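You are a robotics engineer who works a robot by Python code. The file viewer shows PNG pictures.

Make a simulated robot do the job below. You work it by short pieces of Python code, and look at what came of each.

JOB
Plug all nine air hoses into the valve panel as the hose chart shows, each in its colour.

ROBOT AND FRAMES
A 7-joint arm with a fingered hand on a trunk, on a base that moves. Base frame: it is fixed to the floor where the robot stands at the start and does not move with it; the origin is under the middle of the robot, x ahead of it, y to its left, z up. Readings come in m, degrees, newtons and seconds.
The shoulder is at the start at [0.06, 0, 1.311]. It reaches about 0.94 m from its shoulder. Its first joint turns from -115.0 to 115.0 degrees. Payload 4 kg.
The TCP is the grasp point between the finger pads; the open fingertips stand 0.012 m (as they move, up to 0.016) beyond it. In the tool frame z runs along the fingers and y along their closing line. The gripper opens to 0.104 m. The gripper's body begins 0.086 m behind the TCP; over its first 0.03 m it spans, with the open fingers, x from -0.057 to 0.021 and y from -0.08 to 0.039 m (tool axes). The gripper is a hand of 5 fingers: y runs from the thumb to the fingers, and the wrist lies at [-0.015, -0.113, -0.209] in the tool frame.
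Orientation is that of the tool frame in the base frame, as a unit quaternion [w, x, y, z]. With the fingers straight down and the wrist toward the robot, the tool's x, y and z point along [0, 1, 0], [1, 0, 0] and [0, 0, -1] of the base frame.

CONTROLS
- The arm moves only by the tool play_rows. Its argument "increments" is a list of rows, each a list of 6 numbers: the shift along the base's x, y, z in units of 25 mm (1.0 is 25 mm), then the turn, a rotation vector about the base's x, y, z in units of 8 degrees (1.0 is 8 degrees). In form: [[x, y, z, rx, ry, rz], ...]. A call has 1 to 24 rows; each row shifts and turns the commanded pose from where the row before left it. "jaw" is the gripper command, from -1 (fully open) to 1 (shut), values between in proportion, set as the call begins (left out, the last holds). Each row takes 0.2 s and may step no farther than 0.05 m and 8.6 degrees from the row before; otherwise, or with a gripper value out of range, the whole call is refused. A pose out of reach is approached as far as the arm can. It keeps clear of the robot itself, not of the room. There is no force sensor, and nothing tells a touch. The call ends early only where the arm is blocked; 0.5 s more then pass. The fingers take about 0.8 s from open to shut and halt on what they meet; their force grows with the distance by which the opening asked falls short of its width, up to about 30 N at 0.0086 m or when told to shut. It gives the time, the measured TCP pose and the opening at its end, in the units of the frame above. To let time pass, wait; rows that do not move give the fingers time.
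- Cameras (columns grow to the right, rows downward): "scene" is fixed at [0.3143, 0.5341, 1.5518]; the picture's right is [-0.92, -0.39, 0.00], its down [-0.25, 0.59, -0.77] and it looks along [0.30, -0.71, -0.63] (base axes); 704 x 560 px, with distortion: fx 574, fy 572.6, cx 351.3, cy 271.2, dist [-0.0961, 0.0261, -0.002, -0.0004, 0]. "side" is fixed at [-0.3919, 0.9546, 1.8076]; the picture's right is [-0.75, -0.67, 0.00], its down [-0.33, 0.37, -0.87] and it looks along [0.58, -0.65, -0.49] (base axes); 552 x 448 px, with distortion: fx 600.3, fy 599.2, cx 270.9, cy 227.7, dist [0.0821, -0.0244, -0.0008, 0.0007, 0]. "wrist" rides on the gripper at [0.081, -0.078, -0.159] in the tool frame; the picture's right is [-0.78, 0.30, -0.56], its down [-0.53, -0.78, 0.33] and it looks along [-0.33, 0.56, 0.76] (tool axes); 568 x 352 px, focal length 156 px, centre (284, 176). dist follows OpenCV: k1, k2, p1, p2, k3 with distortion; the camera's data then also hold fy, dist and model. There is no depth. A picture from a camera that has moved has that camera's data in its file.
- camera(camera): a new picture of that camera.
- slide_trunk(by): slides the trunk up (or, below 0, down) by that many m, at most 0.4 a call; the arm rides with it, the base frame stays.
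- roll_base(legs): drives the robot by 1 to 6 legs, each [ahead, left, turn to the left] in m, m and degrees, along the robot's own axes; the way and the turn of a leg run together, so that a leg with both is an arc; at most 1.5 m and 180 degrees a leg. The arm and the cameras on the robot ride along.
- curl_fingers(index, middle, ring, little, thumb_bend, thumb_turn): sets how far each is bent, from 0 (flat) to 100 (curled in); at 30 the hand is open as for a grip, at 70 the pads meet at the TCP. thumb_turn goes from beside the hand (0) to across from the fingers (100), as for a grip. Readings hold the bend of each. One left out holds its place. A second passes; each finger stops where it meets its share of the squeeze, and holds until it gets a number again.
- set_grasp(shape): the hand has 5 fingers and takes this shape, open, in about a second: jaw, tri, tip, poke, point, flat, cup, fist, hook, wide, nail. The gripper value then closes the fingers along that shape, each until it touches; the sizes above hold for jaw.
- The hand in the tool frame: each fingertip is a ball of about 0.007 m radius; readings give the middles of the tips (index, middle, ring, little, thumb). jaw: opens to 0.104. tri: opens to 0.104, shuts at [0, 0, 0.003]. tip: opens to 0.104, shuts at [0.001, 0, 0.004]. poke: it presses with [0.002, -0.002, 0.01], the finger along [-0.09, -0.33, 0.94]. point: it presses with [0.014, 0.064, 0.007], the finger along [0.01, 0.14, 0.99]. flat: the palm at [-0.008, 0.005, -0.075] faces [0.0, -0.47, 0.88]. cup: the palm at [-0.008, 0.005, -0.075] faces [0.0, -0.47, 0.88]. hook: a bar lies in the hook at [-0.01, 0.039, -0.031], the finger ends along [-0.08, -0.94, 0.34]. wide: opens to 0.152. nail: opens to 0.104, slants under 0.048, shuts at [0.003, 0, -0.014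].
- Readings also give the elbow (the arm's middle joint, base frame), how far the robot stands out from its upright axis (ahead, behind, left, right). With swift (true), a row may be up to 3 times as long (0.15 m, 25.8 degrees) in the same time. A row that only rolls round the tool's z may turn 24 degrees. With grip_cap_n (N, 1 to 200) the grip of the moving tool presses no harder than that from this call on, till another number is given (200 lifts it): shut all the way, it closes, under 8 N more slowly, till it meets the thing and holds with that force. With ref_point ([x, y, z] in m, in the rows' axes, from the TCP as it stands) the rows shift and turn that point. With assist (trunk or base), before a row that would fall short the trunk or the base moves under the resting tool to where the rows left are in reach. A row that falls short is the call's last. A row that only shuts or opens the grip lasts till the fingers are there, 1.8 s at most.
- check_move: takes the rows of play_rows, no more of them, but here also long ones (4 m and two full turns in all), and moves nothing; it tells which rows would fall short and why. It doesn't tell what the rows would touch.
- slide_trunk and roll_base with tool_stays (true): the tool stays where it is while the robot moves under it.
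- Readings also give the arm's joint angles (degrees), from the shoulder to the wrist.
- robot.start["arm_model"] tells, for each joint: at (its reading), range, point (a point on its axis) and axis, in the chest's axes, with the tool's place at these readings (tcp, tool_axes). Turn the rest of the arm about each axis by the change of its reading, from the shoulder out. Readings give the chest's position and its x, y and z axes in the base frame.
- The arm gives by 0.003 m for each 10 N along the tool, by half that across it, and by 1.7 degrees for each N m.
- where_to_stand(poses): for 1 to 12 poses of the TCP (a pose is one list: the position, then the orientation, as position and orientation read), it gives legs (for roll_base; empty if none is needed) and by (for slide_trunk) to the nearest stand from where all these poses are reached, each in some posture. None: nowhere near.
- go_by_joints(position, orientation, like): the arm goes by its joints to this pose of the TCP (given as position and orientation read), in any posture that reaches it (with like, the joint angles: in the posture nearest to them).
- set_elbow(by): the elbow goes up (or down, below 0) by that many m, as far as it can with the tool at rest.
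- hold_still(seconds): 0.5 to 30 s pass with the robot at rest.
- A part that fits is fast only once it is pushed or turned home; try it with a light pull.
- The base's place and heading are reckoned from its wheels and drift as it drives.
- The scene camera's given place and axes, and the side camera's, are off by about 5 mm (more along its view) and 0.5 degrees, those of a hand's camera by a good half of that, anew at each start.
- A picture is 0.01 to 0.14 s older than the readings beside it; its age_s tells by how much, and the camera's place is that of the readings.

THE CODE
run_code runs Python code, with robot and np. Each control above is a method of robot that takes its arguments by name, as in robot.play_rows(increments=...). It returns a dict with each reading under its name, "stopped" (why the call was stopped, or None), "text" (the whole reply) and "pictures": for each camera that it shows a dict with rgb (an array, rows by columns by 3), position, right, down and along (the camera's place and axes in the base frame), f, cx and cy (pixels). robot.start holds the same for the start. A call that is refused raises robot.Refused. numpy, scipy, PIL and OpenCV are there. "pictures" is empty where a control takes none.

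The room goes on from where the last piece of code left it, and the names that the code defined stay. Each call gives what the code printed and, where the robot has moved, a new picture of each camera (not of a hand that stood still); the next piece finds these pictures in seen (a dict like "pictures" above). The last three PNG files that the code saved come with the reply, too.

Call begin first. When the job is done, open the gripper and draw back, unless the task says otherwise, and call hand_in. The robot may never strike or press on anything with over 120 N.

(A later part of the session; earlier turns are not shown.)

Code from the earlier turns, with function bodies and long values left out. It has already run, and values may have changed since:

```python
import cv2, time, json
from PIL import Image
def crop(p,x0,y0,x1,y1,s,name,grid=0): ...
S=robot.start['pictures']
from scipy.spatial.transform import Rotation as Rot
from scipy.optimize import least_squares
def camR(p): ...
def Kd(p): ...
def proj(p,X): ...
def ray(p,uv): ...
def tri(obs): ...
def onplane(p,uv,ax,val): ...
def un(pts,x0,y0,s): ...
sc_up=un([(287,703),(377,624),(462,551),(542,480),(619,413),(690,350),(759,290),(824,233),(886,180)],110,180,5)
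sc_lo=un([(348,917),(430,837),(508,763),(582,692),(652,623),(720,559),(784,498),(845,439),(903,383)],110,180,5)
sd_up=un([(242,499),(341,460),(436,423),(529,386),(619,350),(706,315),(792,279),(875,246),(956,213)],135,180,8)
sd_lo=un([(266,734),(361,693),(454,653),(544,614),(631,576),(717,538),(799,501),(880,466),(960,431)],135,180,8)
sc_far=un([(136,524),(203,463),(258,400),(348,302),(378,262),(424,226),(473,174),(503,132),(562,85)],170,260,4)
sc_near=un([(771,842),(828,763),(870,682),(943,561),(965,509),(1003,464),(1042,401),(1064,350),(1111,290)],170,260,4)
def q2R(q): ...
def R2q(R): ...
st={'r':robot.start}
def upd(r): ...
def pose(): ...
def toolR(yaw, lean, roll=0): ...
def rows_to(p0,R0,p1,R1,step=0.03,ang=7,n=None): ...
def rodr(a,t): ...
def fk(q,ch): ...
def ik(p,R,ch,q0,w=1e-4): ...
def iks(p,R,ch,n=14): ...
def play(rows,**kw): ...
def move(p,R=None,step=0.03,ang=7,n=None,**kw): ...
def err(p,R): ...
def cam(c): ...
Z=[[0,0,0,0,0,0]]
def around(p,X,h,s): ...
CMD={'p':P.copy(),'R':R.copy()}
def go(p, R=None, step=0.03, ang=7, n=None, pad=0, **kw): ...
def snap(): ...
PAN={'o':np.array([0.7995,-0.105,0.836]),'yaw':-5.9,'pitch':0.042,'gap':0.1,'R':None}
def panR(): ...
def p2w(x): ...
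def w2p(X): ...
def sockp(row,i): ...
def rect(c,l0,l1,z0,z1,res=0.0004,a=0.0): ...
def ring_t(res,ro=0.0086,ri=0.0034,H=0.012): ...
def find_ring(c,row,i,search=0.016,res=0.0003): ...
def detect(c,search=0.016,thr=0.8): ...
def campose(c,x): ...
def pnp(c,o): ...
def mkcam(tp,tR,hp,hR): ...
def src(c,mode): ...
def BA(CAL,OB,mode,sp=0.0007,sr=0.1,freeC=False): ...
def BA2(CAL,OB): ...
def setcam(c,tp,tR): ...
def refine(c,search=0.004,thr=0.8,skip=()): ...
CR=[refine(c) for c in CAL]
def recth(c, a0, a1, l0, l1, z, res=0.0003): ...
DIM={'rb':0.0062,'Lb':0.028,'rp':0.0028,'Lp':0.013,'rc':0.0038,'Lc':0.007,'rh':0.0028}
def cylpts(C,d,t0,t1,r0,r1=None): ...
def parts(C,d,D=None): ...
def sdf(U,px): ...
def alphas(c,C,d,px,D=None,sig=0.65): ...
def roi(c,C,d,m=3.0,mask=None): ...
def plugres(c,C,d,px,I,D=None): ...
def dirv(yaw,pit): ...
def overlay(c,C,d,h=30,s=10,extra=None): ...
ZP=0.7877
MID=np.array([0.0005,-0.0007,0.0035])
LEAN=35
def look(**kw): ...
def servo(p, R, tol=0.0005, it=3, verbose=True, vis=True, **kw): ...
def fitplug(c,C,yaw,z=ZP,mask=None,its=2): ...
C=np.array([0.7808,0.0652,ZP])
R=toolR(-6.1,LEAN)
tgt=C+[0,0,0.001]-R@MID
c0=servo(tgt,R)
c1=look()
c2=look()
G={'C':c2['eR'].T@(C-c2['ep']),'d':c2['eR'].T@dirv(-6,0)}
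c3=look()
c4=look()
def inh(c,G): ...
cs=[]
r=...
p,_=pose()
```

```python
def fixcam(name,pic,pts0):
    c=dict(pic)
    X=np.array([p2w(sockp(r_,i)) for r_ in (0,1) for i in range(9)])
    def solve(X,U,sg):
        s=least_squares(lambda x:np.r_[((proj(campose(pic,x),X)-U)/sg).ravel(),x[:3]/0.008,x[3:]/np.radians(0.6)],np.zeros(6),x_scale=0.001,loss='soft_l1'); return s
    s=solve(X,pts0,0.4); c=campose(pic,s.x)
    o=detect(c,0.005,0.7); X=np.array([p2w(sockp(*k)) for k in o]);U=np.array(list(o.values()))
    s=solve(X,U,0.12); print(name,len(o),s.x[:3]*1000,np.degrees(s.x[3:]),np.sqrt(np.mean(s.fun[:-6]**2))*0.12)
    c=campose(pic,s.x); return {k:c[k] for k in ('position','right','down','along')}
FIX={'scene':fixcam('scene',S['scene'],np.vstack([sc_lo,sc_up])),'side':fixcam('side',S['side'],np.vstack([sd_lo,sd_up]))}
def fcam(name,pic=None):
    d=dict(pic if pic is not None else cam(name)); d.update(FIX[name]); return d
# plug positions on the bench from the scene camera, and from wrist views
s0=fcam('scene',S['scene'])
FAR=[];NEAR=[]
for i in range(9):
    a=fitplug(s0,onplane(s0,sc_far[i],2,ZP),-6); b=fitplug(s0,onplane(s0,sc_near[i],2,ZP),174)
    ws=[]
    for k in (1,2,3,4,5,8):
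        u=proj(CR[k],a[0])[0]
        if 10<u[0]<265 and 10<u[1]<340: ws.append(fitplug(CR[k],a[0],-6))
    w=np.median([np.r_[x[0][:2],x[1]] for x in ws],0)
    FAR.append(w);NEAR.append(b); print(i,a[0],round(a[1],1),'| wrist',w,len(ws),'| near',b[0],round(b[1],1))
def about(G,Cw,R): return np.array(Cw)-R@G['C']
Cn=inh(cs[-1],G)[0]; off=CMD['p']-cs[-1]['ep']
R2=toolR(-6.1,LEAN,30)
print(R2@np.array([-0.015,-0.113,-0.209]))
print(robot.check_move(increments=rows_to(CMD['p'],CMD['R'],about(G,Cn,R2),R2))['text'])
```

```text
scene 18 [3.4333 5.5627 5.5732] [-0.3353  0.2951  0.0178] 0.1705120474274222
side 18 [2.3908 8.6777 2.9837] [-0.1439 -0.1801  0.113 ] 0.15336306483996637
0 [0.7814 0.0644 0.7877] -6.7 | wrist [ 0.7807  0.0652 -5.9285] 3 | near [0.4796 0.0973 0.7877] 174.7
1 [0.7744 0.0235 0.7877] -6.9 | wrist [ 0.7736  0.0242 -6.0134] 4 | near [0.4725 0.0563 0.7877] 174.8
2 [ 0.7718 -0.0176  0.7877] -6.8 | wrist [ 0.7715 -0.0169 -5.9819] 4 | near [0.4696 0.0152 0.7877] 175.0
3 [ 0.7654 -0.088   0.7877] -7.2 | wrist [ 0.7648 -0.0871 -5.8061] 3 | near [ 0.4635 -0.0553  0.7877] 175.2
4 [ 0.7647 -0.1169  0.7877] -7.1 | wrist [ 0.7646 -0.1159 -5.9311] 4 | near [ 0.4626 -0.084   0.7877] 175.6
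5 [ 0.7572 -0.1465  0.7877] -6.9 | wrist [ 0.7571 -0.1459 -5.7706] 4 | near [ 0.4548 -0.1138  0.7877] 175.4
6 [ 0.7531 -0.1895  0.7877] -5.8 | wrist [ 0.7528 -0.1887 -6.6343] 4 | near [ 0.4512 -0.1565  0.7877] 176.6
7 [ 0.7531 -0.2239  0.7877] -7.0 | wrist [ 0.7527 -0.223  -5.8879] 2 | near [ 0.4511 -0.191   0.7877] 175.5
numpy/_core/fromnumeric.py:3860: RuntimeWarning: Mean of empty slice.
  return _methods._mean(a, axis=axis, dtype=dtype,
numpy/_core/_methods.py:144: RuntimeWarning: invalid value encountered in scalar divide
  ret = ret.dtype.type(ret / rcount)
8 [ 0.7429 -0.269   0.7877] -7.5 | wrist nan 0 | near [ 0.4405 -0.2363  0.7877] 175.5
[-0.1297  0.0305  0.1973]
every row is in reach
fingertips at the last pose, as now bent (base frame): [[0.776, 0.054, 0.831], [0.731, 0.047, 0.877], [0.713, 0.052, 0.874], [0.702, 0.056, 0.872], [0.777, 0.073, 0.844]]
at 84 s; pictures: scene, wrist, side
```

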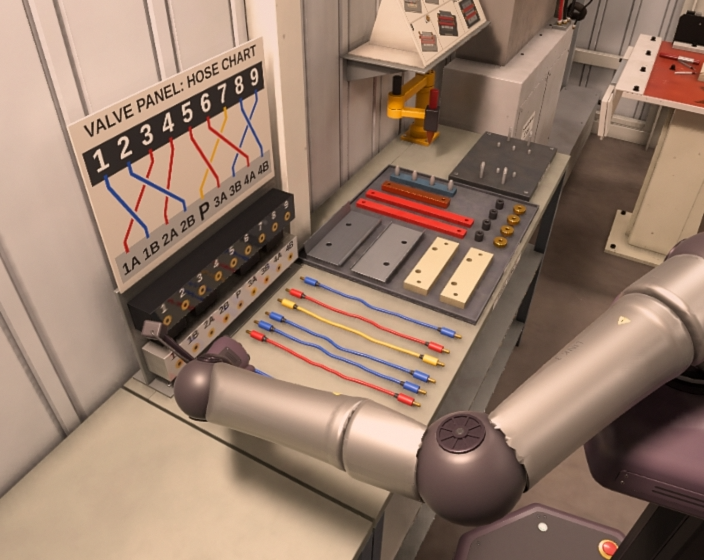

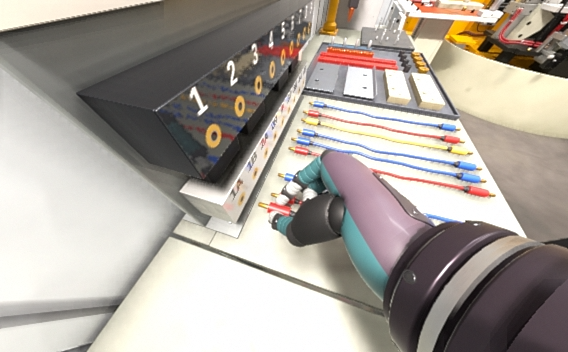

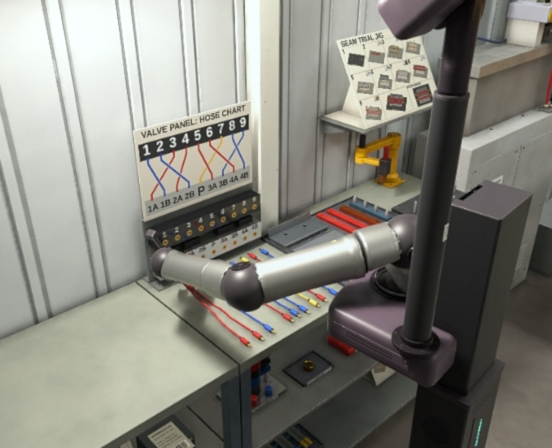

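```python
R2=toolR(-6.1,LEAN,35)
r=go(about(G,Cn,R2)+off,R2,ang=5,pad=1); print(r['joint angles'],r['elbow'])
r=upd(robot.set_elbow(by=0.2)); print(r['joint angles'],r['elbow'])
c=look(); sc=fcam('scene'); sd=fcam('side')
print(w2p(inh(c,G)[0]),c['n'],c['rms'])
Image.fromarray(np.hstack([overlay(c,*inh(c,G),h=30,s=8),overlay(sc,*inh(c,G),h=30,s=8),overlay(sd,*inh(c,G),h=30,s=8)])).save('a.png')
```

```text
[-40.8, 79.0, -48.2, 75.9, 66.5, 25.8, 93.1] [0.3807, 0.1854, 1.2444]
[-21.6, 67.7, -14.3, 75.9, -16.4, 15.4, 150.7] [0.421, 0.0783, 1.3109]
[-0.0482  0.1674 -0.0007] 10 0.12153299971752018
at 88 s; pictures: scene, wrist, side, a.png
```

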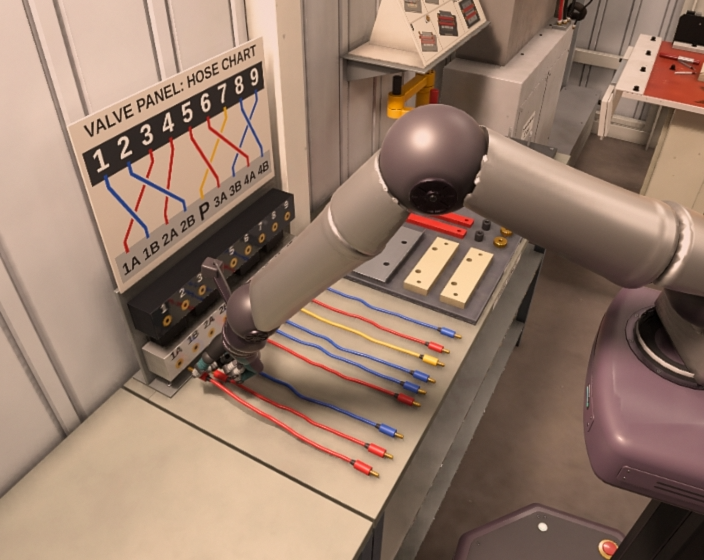

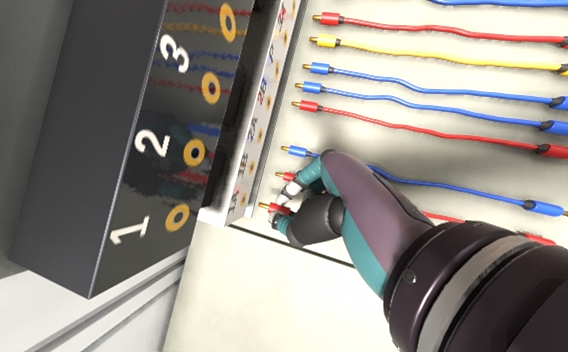

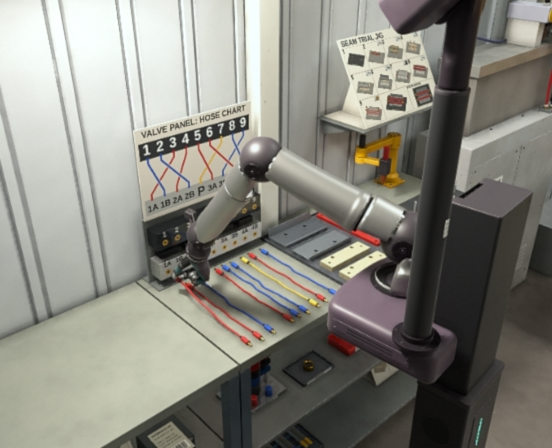

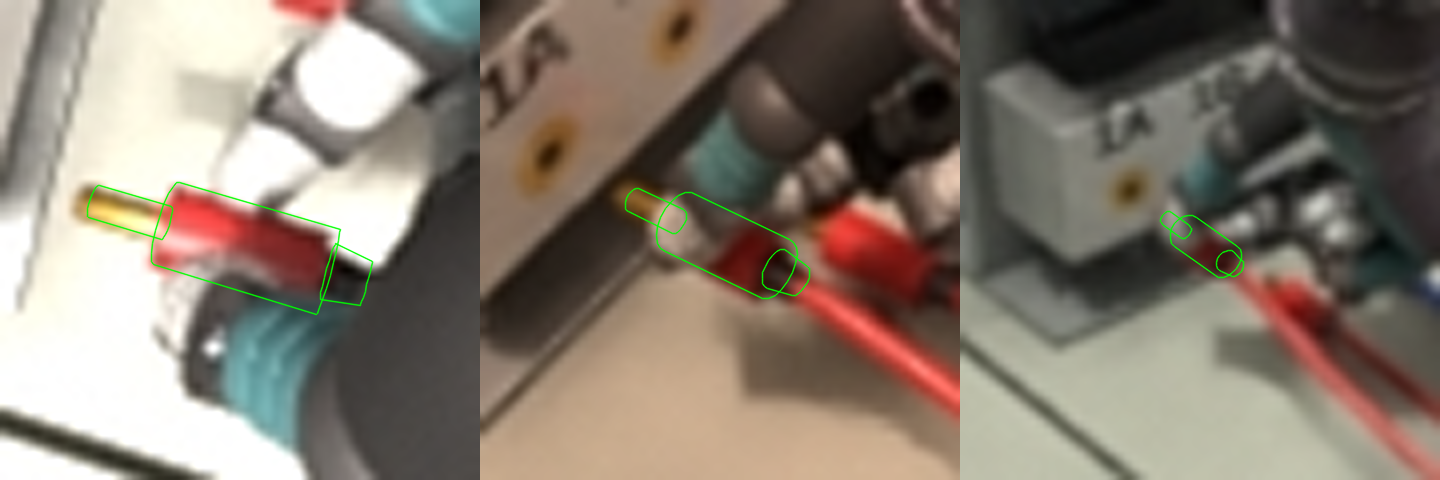

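```python
DIM['Lp']=0.013
print(proj(c,inh(c,G)[0]))
from matplotlib.path import Path as MPath
```

```text
[[279.2983 209.3721]]
Traceback (most recent call last):
  File "code25", line 4, in <module>
    from matplotlib.path import Path as MPath
ModuleNotFoundError: No module named 'matplotlib'
at 88 s; pictures: none, as the robot has not moved
```

```python
U0=np.round(proj(c,inh(c,G)[0])[0])-30
POLY=(np.array([(135,300),(158,262),(195,243),(275,258),(305,290),(365,295),(365,150),(480,150),(480,480),(135,480)])+0.5)/8-0.5+U0
POLY=POLY.astype(np.float32)
def hmask(px): return np.array([cv2.pointPolygonTest(POLY,(float(x),float(y)),False)<0 for x,y in px])
AT=np.array([np.cos(np.radians(LEAN)),0,np.sin(np.radians(LEAN))]); LT=np.array([0,-1.,0]); UT=np.cross(AT,LT)  # forward,left,up in tool frame
BT=np.array([AT,LT,UT]).T
def gmod(G,x):
    return {'C':G['C']+BT@x[:3]/1000,'d':Rot.from_rotvec(np.radians(x[3]*UT-x[4]*LT)).as_matrix()@G['d']}
def fitG(c,G,sz=0.4,sp=1.5,others=()):
    x=np.zeros(5)
    for it in range(2):
        ro=roi(c,*inh(c,gmod(G,x)),m=2.5,mask=hmask)
        def f(x):
            return np.r_[plugres(c,*inh(c,gmod(G,x)),*ro)*0.25,x[2]/sz,x[4]/sp]
        s=least_squares(f,x,loss='soft_l1',f_scale=0.5,max_nfev=25,x_scale=[1,1,1,4,4]);x=s.x
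    return gmod(G,x),x
for k in (c2,c3,c4,cs[0],cs[2],c):
    g,x=fitG(k,G); print(x)
G1,_=fitG(c,G)
Image.fromarray(np.hstack([overlay(k,*inh(k,fitG(k,G)[0]),h=25,s=9) for k in (c3,cs[0],c)])).save('a.png')
```

```text
[-0.0805 -0.2463  0.0709  1.409   0.1247]
[-0.379  -0.4601  0.1451 11.5404  1.5811]
[ 0.1769 -0.1164  0.1223  3.6672  1.5122]
[ 0.3404 -0.0288  0.1512  2.6147  1.6729]
[ 0.2959 -0.0527  0.152   2.6876  1.4913]
[ 0.3191  0.9695 -0.0884 -0.6503  0.676 ]
at 88 s; pictures: a.png
```

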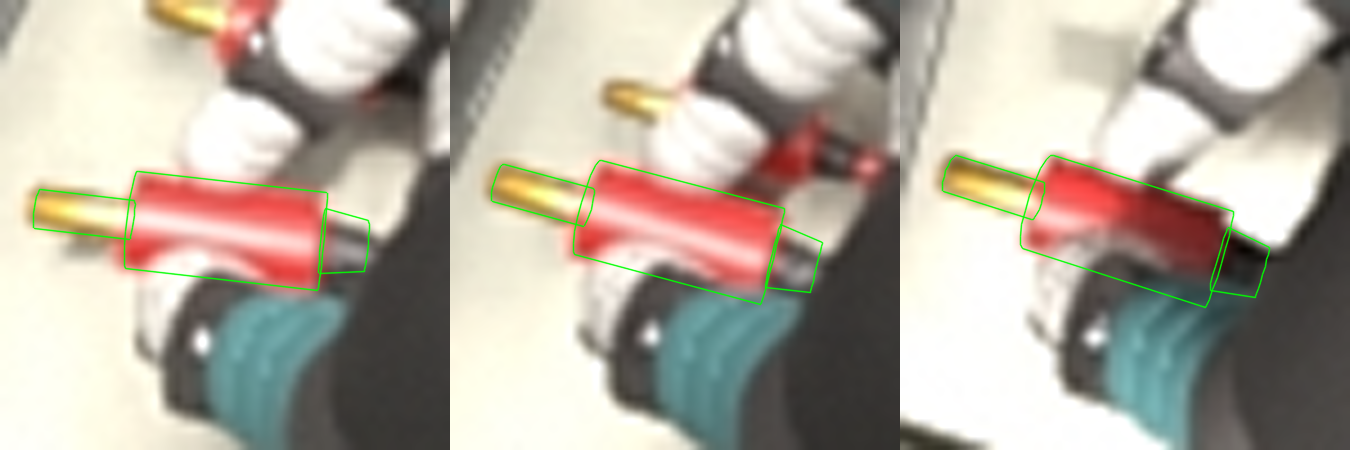

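```python
def plugres(c,C,d,px,I,D=None):
    a,bg=alphas(c,C,d,px,D)
    u0,u1=proj(c,np.array([C,C+d*0.01]));t=(u1-u0)/np.linalg.norm(u1-u0);L=np.linalg.norm(u1-u0)*1.3;s=(px-u0)@t/L;w=(px-u0)@np.array([-t[1],t[0]])/L*2
    A=np.stack([a[0],a[1],a[1]*s,a[1]*s*s,a[1]*s**3,a[1]*w*w,a[2],a[3],bg,bg*s],1)
    co=np.linalg.solve(A.T@A+np.diag([1e-3,1e-3,.3,.3,.3,.3,1e-3,1e-3,1e-3,1e-2]),A.T@I)
    return (A@co-I).ravel()/8
TIPL=0.026
def tipof(c,g):
    C_,d_=inh(c,g); return C_+d_*TIPL
def report(c,g,row,i,tag=''):
    C_,d_=inh(c,g); t=w2p(tipof(c,g))-sockp(row,i); dp=d_@panR()
    print(tag,'tip(a,l,z)mm',np.round(t*1000,1),'yaw,pitch',np.round(np.degrees([np.arctan2(dp[1],dp[0]),np.arcsin(dp[2])]),1),'cmd-est',np.round((CMD['p']-c['ep'])@panR()*1000,1),'gw',c['gw'],'n',c['n'])
    return t
def align(G,row,i,gap=0.004,it=4,tol=0.0004,bias=(0,0)):
    for k in range(it+1):
        c=look(); g,x=fitG(c,G); t=report(c,g,row,i,'align')
        e=np.array([-gap,bias[0],bias[1]])-t
        if (np.abs(e[1:]).max()<tol and abs(e[0])<0.001) or k==it: return c,g
        go(CMD['p']+panR()@e,step=0.008,pad=1)
def show(c,g,row,i,name='a.png',scene=True):
    ex=[p2w(sockp(row,i))]
    L=[overlay(c,*inh(c,g),h=30,s=8,extra=ex)]
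    if scene: L+= [overlay(fcam('scene'),*inh(c,g),h=24,s=10,extra=ex)]
    im=np.hstack(L)
    if name: Image.fromarray(im).save(name)
    return im
r=go(about(G,p2w(sockp(0,0)+[-0.040,0,0]),toolR(-6.1,LEAN,40))+off,toolR(-6.1,LEAN,40),step=0.008,pad=1)
c,g=align(G,0,0)
print(st['r']['joint angles'])
show(c,g,0,0);
```

```text
align tip(a,l,z)mm [-12.8   0.9   1.5] yaw,pitch [-1.1 -0.7] cmd-est [ 0.8  0.1 -1.5] gw 0.0099 n 10
align tip(a,l,z)mm [-2.8 -0.1 -0.3] yaw,pitch [-1.1  0.2] cmd-est [ 0.6  0.1 -0.7] gw 0.0099 n 9
align tip(a,l,z)mm [-4.  -0.5 -0.6] yaw,pitch [-1.4 -0.3] cmd-est [ 0.2  0.6 -0.3] gw 0.0098 n 9
align tip(a,l,z)mm [-3.7  0.2  0.3] yaw,pitch [-1.1 -0.7] cmd-est [ 0.4  0.6 -0.7] gw 0.0095 n 9
[-15.4, 68.2, -8.4, 73.0, -15.4, 14.4, 146.5]
at 95 s; pictures: scene, wrist, side, a.png
```

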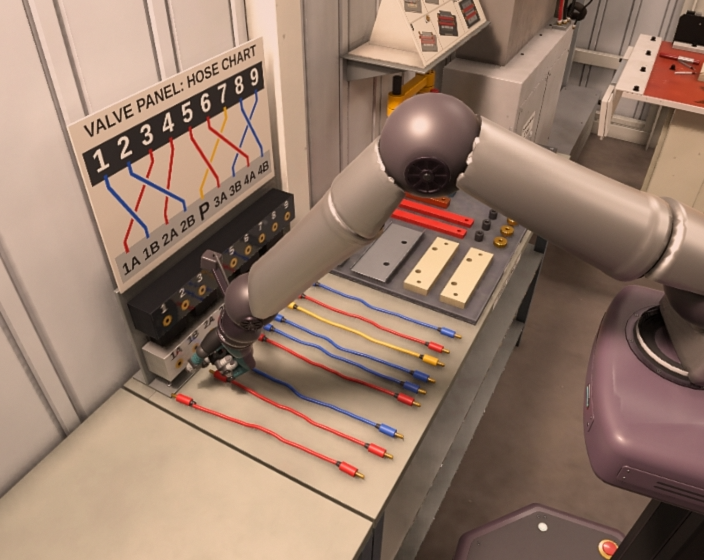

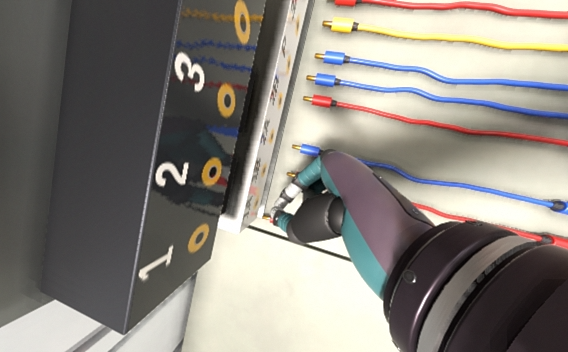

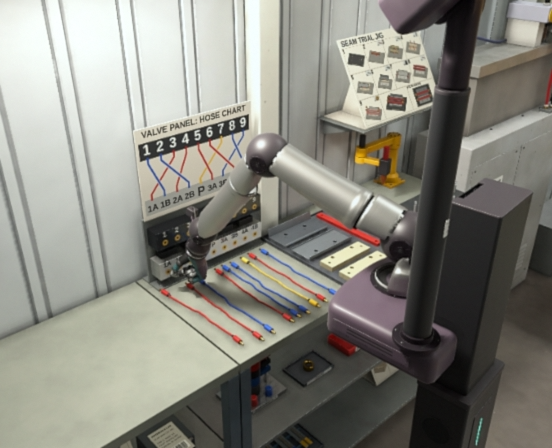

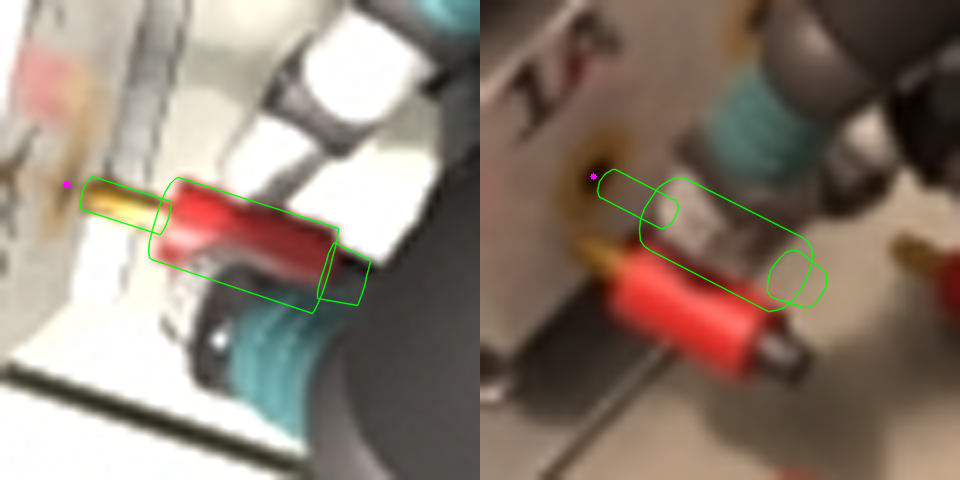

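```python
print(c['tips'][[0,4]])
r=go(CMD['p']+panR()@[-0.04,0,0.02],step=0.015,jaw=0.5)
r=go(p2w([-0.09,0.17,0.04]),toolR(-6.1,LEAN,20),pad=1)
print(r['joint angles'])
c=look(); sc=fcam('scene')
print(w2p(onplane(sc,np.array([184,400.]),2,ZP)))
a=fitplug(sc,onplane(sc,np.array([184,400.]),2,ZP),-6); print(a,w2p(a[0]))
b=fitplug(c,a[0],a[1]); print(b,w2p(b[0]))
Image.fromarray(np.hstack([overlay(c,b[0],dirv(b[1],0),h=40,s=8),overlay(sc,b[0],dirv(b[1],0),h=40,s=8)])).save('a.png')
```

```text
[[ 0.0017  0.0093  0.0037]
 [ 0.0017 -0.0119  0.0024]]
[-38.6, 64.9, -28.9, 82.0, -16.2, 24.7, 155.6]
[-0.0263  0.1984 -0.0483]
(array([0.8023, 0.0948, 0.7877]), np.float64(-0.33296507743751125), np.float64(0.8766878550579407)) [-0.0269  0.199  -0.0483]
(array([0.8015, 0.0955, 0.7877]), np.float64(0.4465689944196387), np.float64(1.1861434922630971)) [-0.0277  0.1996 -0.0483]
at 97 s; pictures: scene, wrist, side, a.png
```

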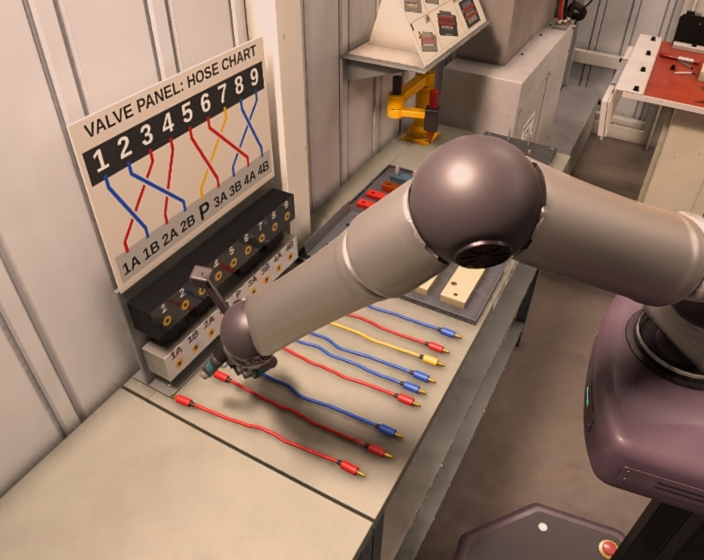

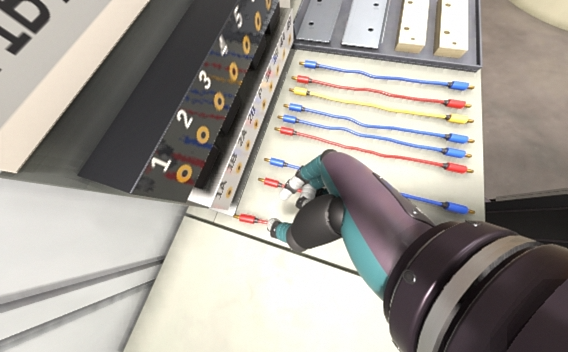

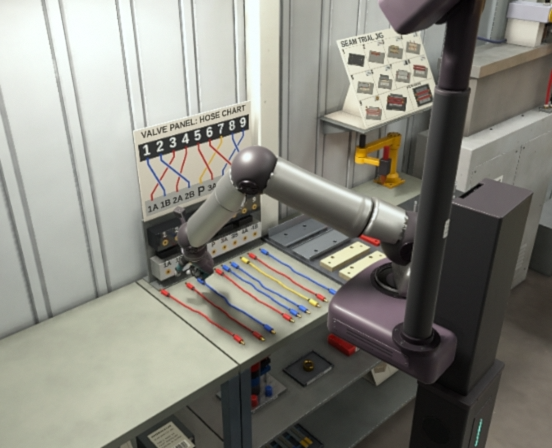

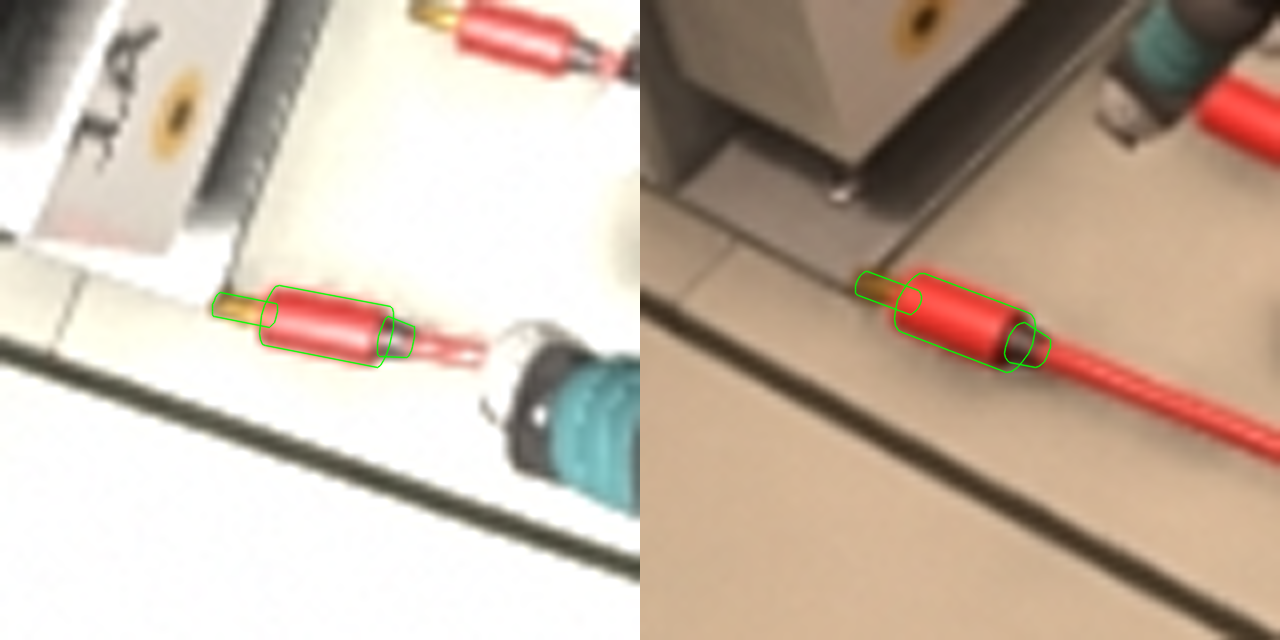

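```python
def quick():
    s=snap(); d=setcam(s,*src(s,'avg')); d['n']=0; return d
def pick(C,yaw,cap=6,jaw0=0.5,press=0.0015,back=0.0,vis=True,lean=None):
    R=toolR(yaw,LEAN if lean is None else lean); d=dirv(yaw,0); C=np.array(C); Cg=C-d*back
    lk=look if vis else quick
    go(Cg+[0,0,0.035]-R@MID,R,jaw=jaw0)
    go(Cg+[0,0,0.016]-R@MID,R,step=0.01,pad=1)
    c=lk(); e=Cg+[0,0,0.016]-R@MID-c['ep']
    go(CMD['p']+e+[0,0,-0.011],step=0.006,pad=1)
    c=lk(); e=Cg+[0,0,0.005]-R@MID-c['ep']; print(' pick err',np.round(e*1000,1))
    go(CMD['p']+e*[0.8,0.8,1]+[0,0,-0.0035-press],step=0.003,pad=1)
    c0=lk(); print(' at bench: mid-plug mm',np.round((c0['ep']+R@MID-C)*1000,1),'cmd-est',np.round((CMD['p']-c0['ep'])*1000,1))
    r=play(Z*2,jaw=1,grip_cap_n=cap)
    c1=lk(); G={'C':c1['eR'].T@(C-c1['ep']),'d':c1['eR'].T@d}
    m=(c1['tips'][0]+c1['tips'][4])/2
    print(' closed gw',r['grip_width'],c1['tips'][0],c1['tips'][4],'plug-mid (f,l,u)',np.round((G['C']-m)@BT*1000,1))
    return G,c0,c1
r=go(p2w([-0.06,0.2,0.0]),toolR(0.4,LEAN,0)); print(r['joint angles'])
G,c0,c1=pick(b[0],b[1]); print(st['r']['joint angles'])
r=go(CMD['p']+[-0.01,0,0.02],step=0.005,pad=1); c2=look()
print(fitG(c1,G)[1],fitG(c2,G)[1],c2['gw'],c2['tips'][[0,4]])
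Image.fromarray(np.hstack([overlay(k,*inh(k,G),h=25,s=9) for k in (c0,c1,c2)])).save('a.png')
```

```text
[-44.5, 81.8, -36.0, 62.6, -21.2, 40.1, 156.5]
 pick err [-0.9 -0.5 -0.7]
 at bench: mid-plug mm [ 0.2 -0.4  2.2] cmd-est [-0.4  0.5 -2.7]
 closed gw 0.0083 [0.0006 0.0101 0.0046] [ 0.0009 -0.014   0.0027] plug-mid (f,l,u) [-0.3 -1.3 -1.7]
[-39.3, 90.2, -35.5, 49.7, -20.0, 43.0, 155.6]
[ 0.4177  0.647  -0.0263 -0.3047  0.0461] [ 0.4145  0.3138 -0.0223  2.5144  0.4088] 0.0048 [[ 0.0014  0.0108  0.0052]
 [ 0.     -0.0129  0.0042]]
at 106 s; pictures: scene, wrist, side, a.png
```

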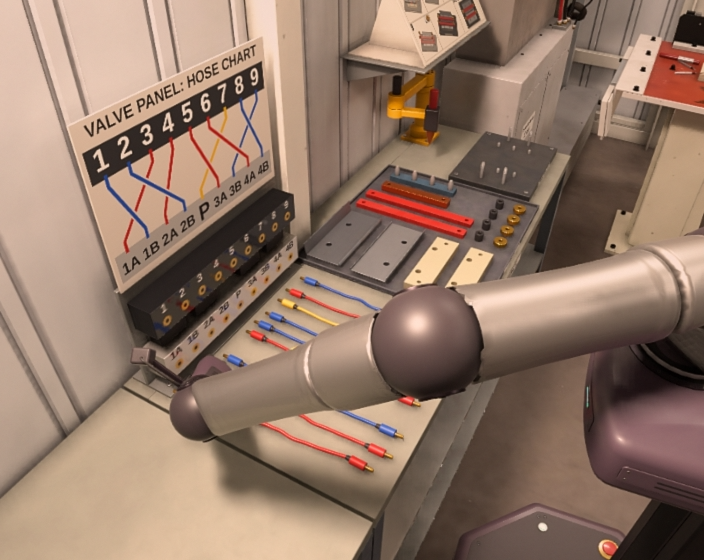

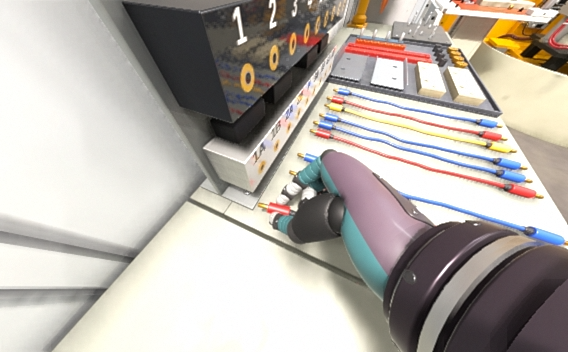

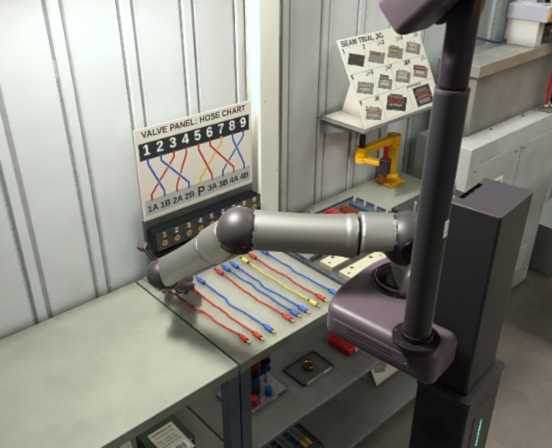

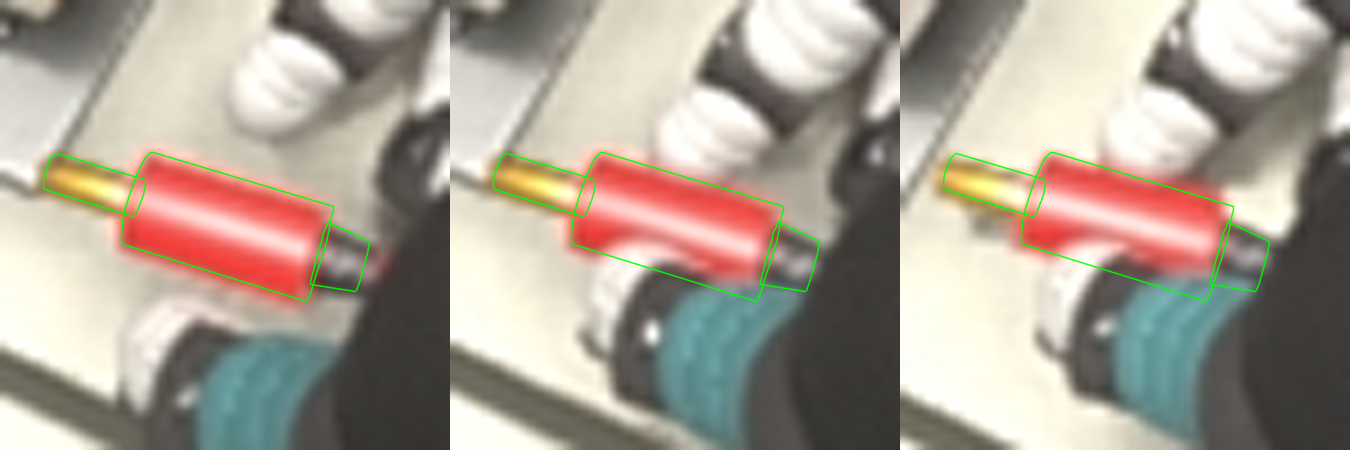

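```python
R2=toolR(-6.1,LEAN,50)
r=go(about(G,p2w([-0.06,0.168,0.0]),R2),R2,ang=6,pad=1); print(r['joint angles'],r['elbow'])
A=[];B=[]
for k in range(4):
    c=look(); sc=fcam('scene'); g,x=fitG(c,G); print(st['r']['t'],x,c['gw'],c['tips'][0],c['tips'][4])
    A.append(overlay(c,*inh(c,G),h=22,s=8));B.append(overlay(sc,*inh(c,G),h=22,s=8))
    if k<3:
        for j in range(2):
            go(CMD['p']+[0,0,0.005],n=4);go(CMD['p']-[0,0,0.005],n=4)
Image.fromarray(np.vstack([np.hstack(A),np.hstack(B)])).save('a.png')
```

```text
[-5.9, 64.7, 2.0, 82.2, -10.6, 4.8, 137.3] [0.44, -0.0041, 1.3275]
111.7 [ 1.7911  0.6623 -0.0274  0.0856  0.6774] 0.0053 [0.0017 0.0098 0.0044] [ 0.001  -0.0132  0.0042]
118.2 [-1.5618  0.2021 -0.0057 -1.7439  0.2461] 0.0001 [0.0017 0.0024 0.0042] [-0.0013 -0.0066  0.0039]
124.8 [-2.147   2.6686 -0.0192 -0.294   0.1523] 0.0001 [0.0016 0.0032 0.0043] [-0.001  -0.0078  0.0039]
131.7 [-1.7889  1.1035 -0.009  -0.5056  0.1553] 0.0001 [0.0016 0.0032 0.0043] [-0.0026 -0.0067  0.004 ]
at 132 s; pictures: scene, wrist, side, a.png
```

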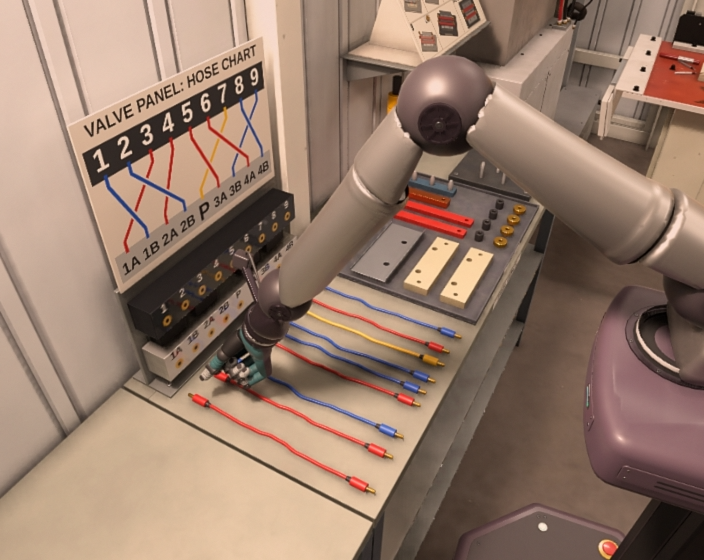

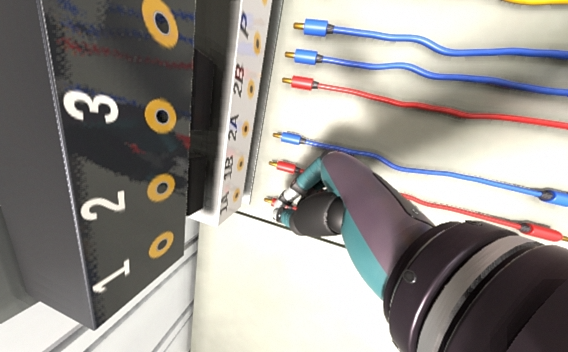

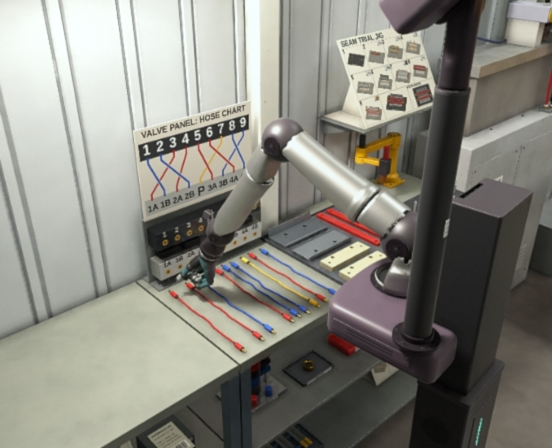

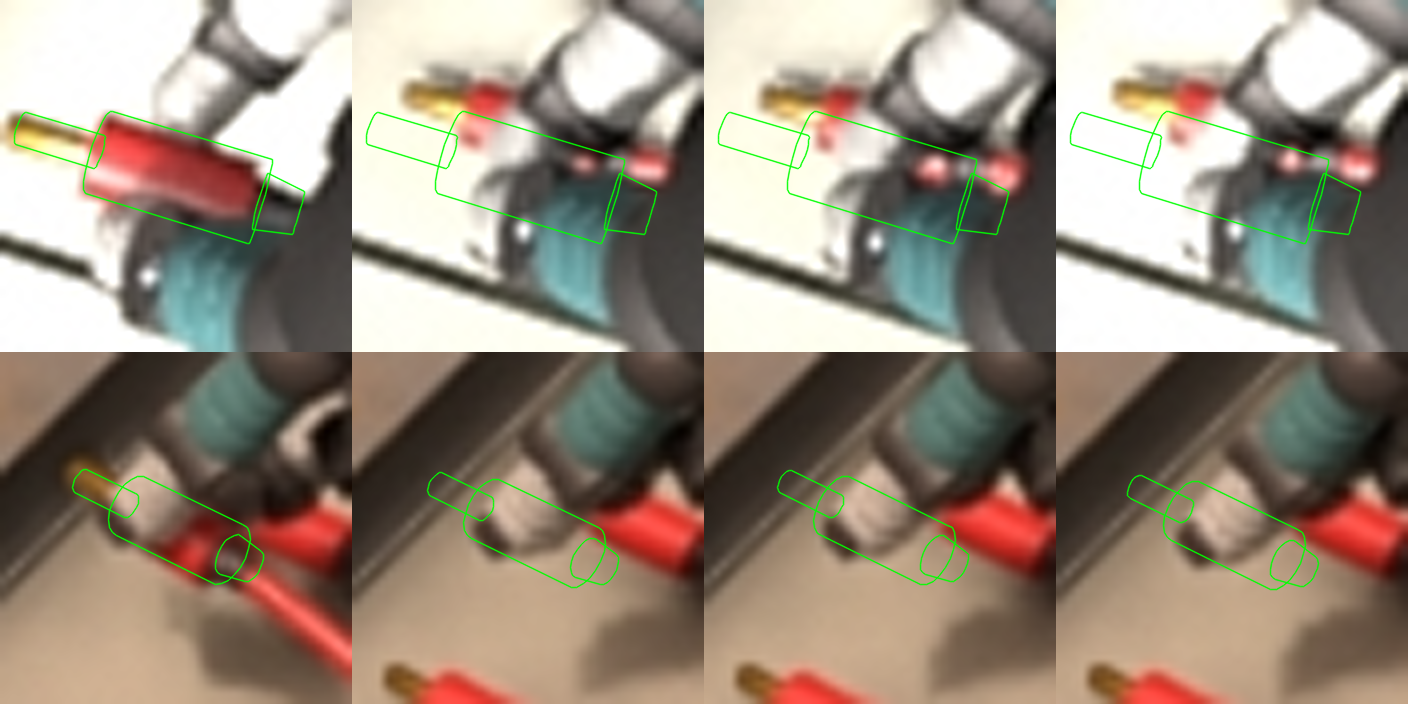

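```python
def locate(uv,yaw,hover=True):
    sc=fcam('scene'); a=fitplug(sc,onplane(sc,np.array(uv,float),2,ZP),yaw); return a[0]+[-0.0005,0.0008,0],a[1]
r=go(CMD['p']+[-0.02,0,0.02],jaw=0.5)
Cp,yw=locate([200,400],-8); print(Cp,yw,w2p(Cp))
def refit(Cp,yw,h=0.05,lean=None):
    R=toolR(yw,LEAN if lean is None else lean); d=dirv(yw,0); l=np.cross([0,0,1],d)
    go(Cp-d*0.03+l*0.012+[0,0,h],R,jaw=0.5,pad=1)
    c=look(); b=fitplug(c,Cp,yw,mask=hmask); return b[0],b[1],c
def test(Cp,yw,cap,T=30,lift=0.012,**kw):
    G,c0,c1=pick(Cp,yw,cap=cap,**kw); t0=st['r']['t']
    go(CMD['p']+[0,0,lift],step=0.005)
    L=[]
    while st['r']['t']-t0<T:
        k=quick(); k['t']=st['r']['t']-t0; L.append(k)
        if k['tips'][0][1]-k['tips'][4][1]<0.016: break
        upd(robot.hold_still(seconds=1.0))
    play(Z*2,jaw=0.5)
    for k in L[::max(1,len(L)//10)]+[L[-1]]:
        print(round(k['t'],1),np.round(fitG(k,G)[1],1),k['gw'],np.round(k['tips'][0]*1000,1),np.round(k['tips'][4]*1000,1))
    return G,L
Cp,yw,c=refit(Cp,yw); print(Cp,yw)
G,L=test(Cp,yw,12)
idx=np.unique(np.r_[np.linspace(0,len(L)-2,7).round().astype(int),len(L)-1])
ims=[overlay(L[i],*inh(L[i],G),h=22,s=8) for i in idx]; ims+= [ims[0]*0]*(8-len(ims))
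Image.fromarray(np.vstack([np.hstack(ims[:4]),np.hstack(ims[4:])])).save('a.png')
```

```text
[0.7765 0.0839 0.7877] -6.788521015975616 [-0.0514  0.1854 -0.0483]
[0.7767 0.0844 0.7877] -7.19013867722655
 pick err [-0.8  1.2 -0.2]
 at bench: mid-plug mm [-0.1  0.   2. ] cmd-est [ 0.1  0.2 -4. ]
 closed gw 0.007 [0.0012 0.0101 0.0037] [ 0.0021 -0.014   0.0025] plug-mid (f,l,u) [-1.6 -1.5 -2.6]
1.2 [-0.2  1.1 -0.1  3.3  0.1] 0.0054 [ 1.  10.3  4.8] [  1.6 -13.1   2.8]
3.5 [-0.2  1.1 -0.1  3.   0.1] 0.0054 [ 1.  10.3  4.8] [  1.6 -13.1   2.8]
5.5 [-0.1  1.1 -0.  -0.7 -0. ] 0.0045 [ 1.  11.2  4.5] [  2.  -12.8   4.6]
7.5 [-0.1  0.9 -0.   1.4  0.5] 0.0064 [ 1.  11.2  4.5] [  2.4 -12.9   3. ]
9.7 [ 0.2  1.3 -0.   2.8  0.4] 0.0065 [ 1.6 10.   3.9] [  1.3 -13.6   2.9]
11.9 [ 0.6  1.3 -0.  -0.7  0.3] 0.0055 [ 1.6 10.   3.9] [  2.2 -12.6   4.1]
13.9 [ 0.6  1.3 -0.  -0.5  0.3] 0.0055 [ 1.6 10.   3.9] [  2.2 -12.6   4.1]
15.9 [ 0.3  1.1 -0.   1.1  0.7] 0.006 [ 1.6 10.   3.9] [  1.8 -12.4   3.4]
17.9 [ 0.3  1.2 -0.   1.   0.6] 0.006 [ 1.6 10.   3.9] [  1.8 -12.4   3.4]
19.9 [ 0.3  1.1 -0.   0.9  0.7] 0.006 [ 1.6 10.   3.9] [  1.8 -12.4   3.4]
21.9 [ 0.3  1.2 -0.   1.   0.7] 0.006 [ 1.6 10.   3.9] [  1.8 -12.4   3.4]
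23.9 [ 0.3  1.1 -0.   0.9  0.6] 0.006 [ 1.6 10.   3.9] [  1.8 -12.4   3.4]
25.9 [ 0.3  1.2 -0.   1.   0.7] 0.006 [ 1.6 10.   3.9] [  1.8 -12.4   3.4]
27.9 [ 0.3  1.2 -0.   1.   0.7] 0.006 [ 1.6 10.   3.9] [  1.8 -12.4   3.4]
29.9 [ 0.3  1.2 -0.   1.   0.6] 0.006 [ 1.6 10.   3.9] [  1.8 -12.4   3.4]
29.9 [ 0.3  1.2 -0.   1.   0.6] 0.006 [ 1.6 10.   3.9] [  1.8 -12.4   3.4]
at 174 s; pictures: scene, wrist, side, a.png
```

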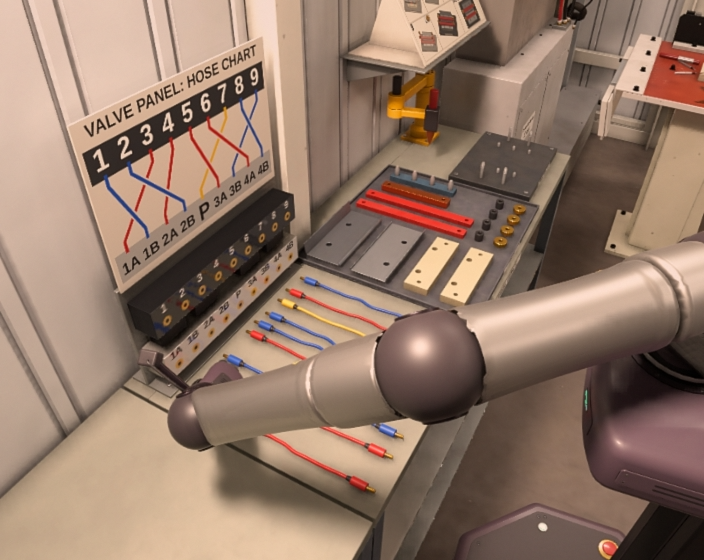

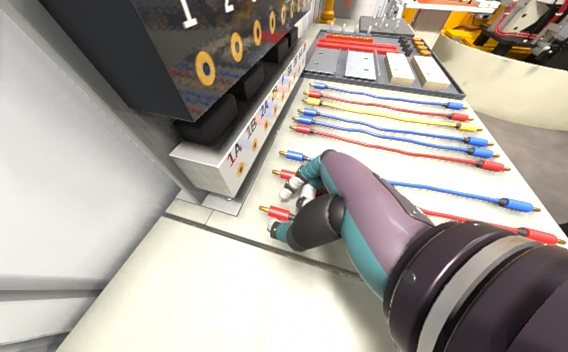

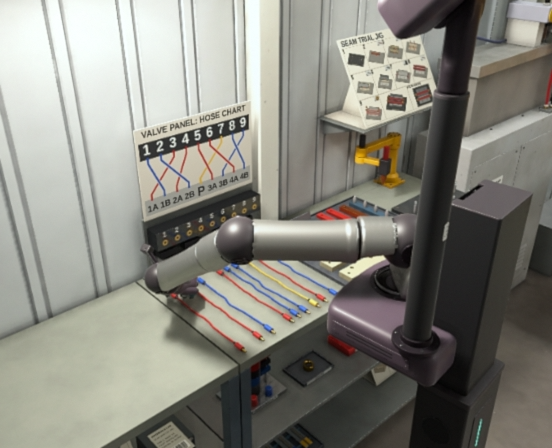

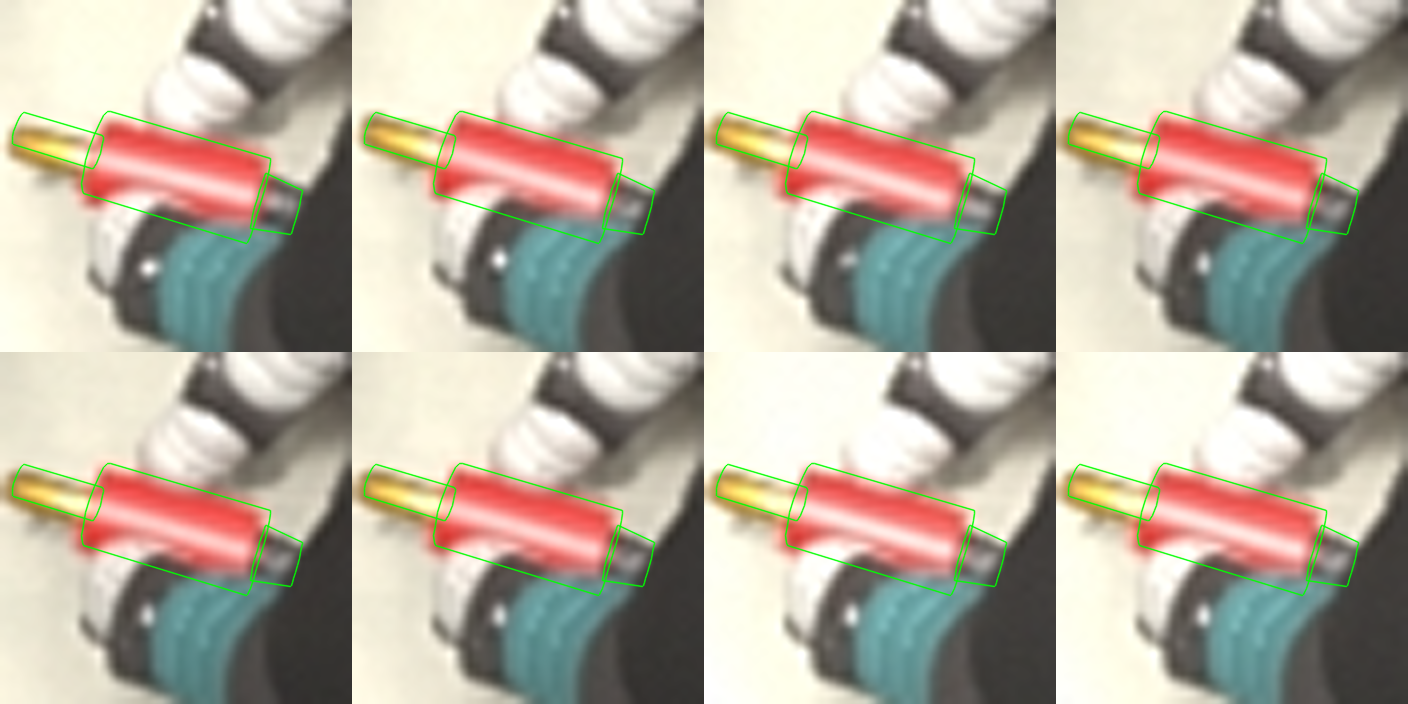

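```python
MID=np.array([0.0012,-0.0013,0.0037])
go(CMD['p']+[0,0,0.02],step=0.01)
Cp,yw,c=refit(Cp,yw); print(Cp,yw)
G,c0,c1=pick(Cp,yw,cap=12,press=0.0)
go(CMD['p']+[0,0,0.015],step=0.008)
R=toolR(PAN['yaw'],LEAN)
go(about(G,p2w(sockp(0,0)+[-0.036,0,0]),R),R,step=0.012,pad=1)
c,g=align(G,0,0,it=2)
print(fitG(c,G)[1],c['tips'][[0,4]])
show(c,g,0,0,scene=False);
```

```text
[0.7771 0.0854 0.7877] -7.085917640567895
 pick err [1.1 0.2 1.1]
 at bench: mid-plug mm [-1.2  0.5  2.8] cmd-est [ 0.7  0.2 -1.7]
 closed gw 0.0083 [0.0021 0.0087 0.0033] [ 0.0008 -0.0128  0.0029] plug-mid (f,l,u) [ 0.9 -1.3 -2.5]
align tip(a,l,z)mm [-9.6  1.9  1. ] yaw,pitch [0.6 0.1] cmd-est [-0.2 -0.6 -0.9] gw 0.0062 n 8
align tip(a,l,z)mm [-4.5 -0.7  1.3] yaw,pitch [0.2 0.3] cmd-est [ 0.3  0.  -2.2] gw 0.0063 n 7
align tip(a,l,z)mm [-3.2 -3.  -0.6] yaw,pitch [-3.3  0.5] cmd-est [-0.2  1.  -1.4] gw 0.0078 n 6
[ 0.5098  0.7095  0.0004 -3.1096  0.6438] [[ 0.0013  0.01    0.0046]
 [ 0.0019 -0.0124  0.0029]]
at 187 s; pictures: scene, wrist, side, a.png
```

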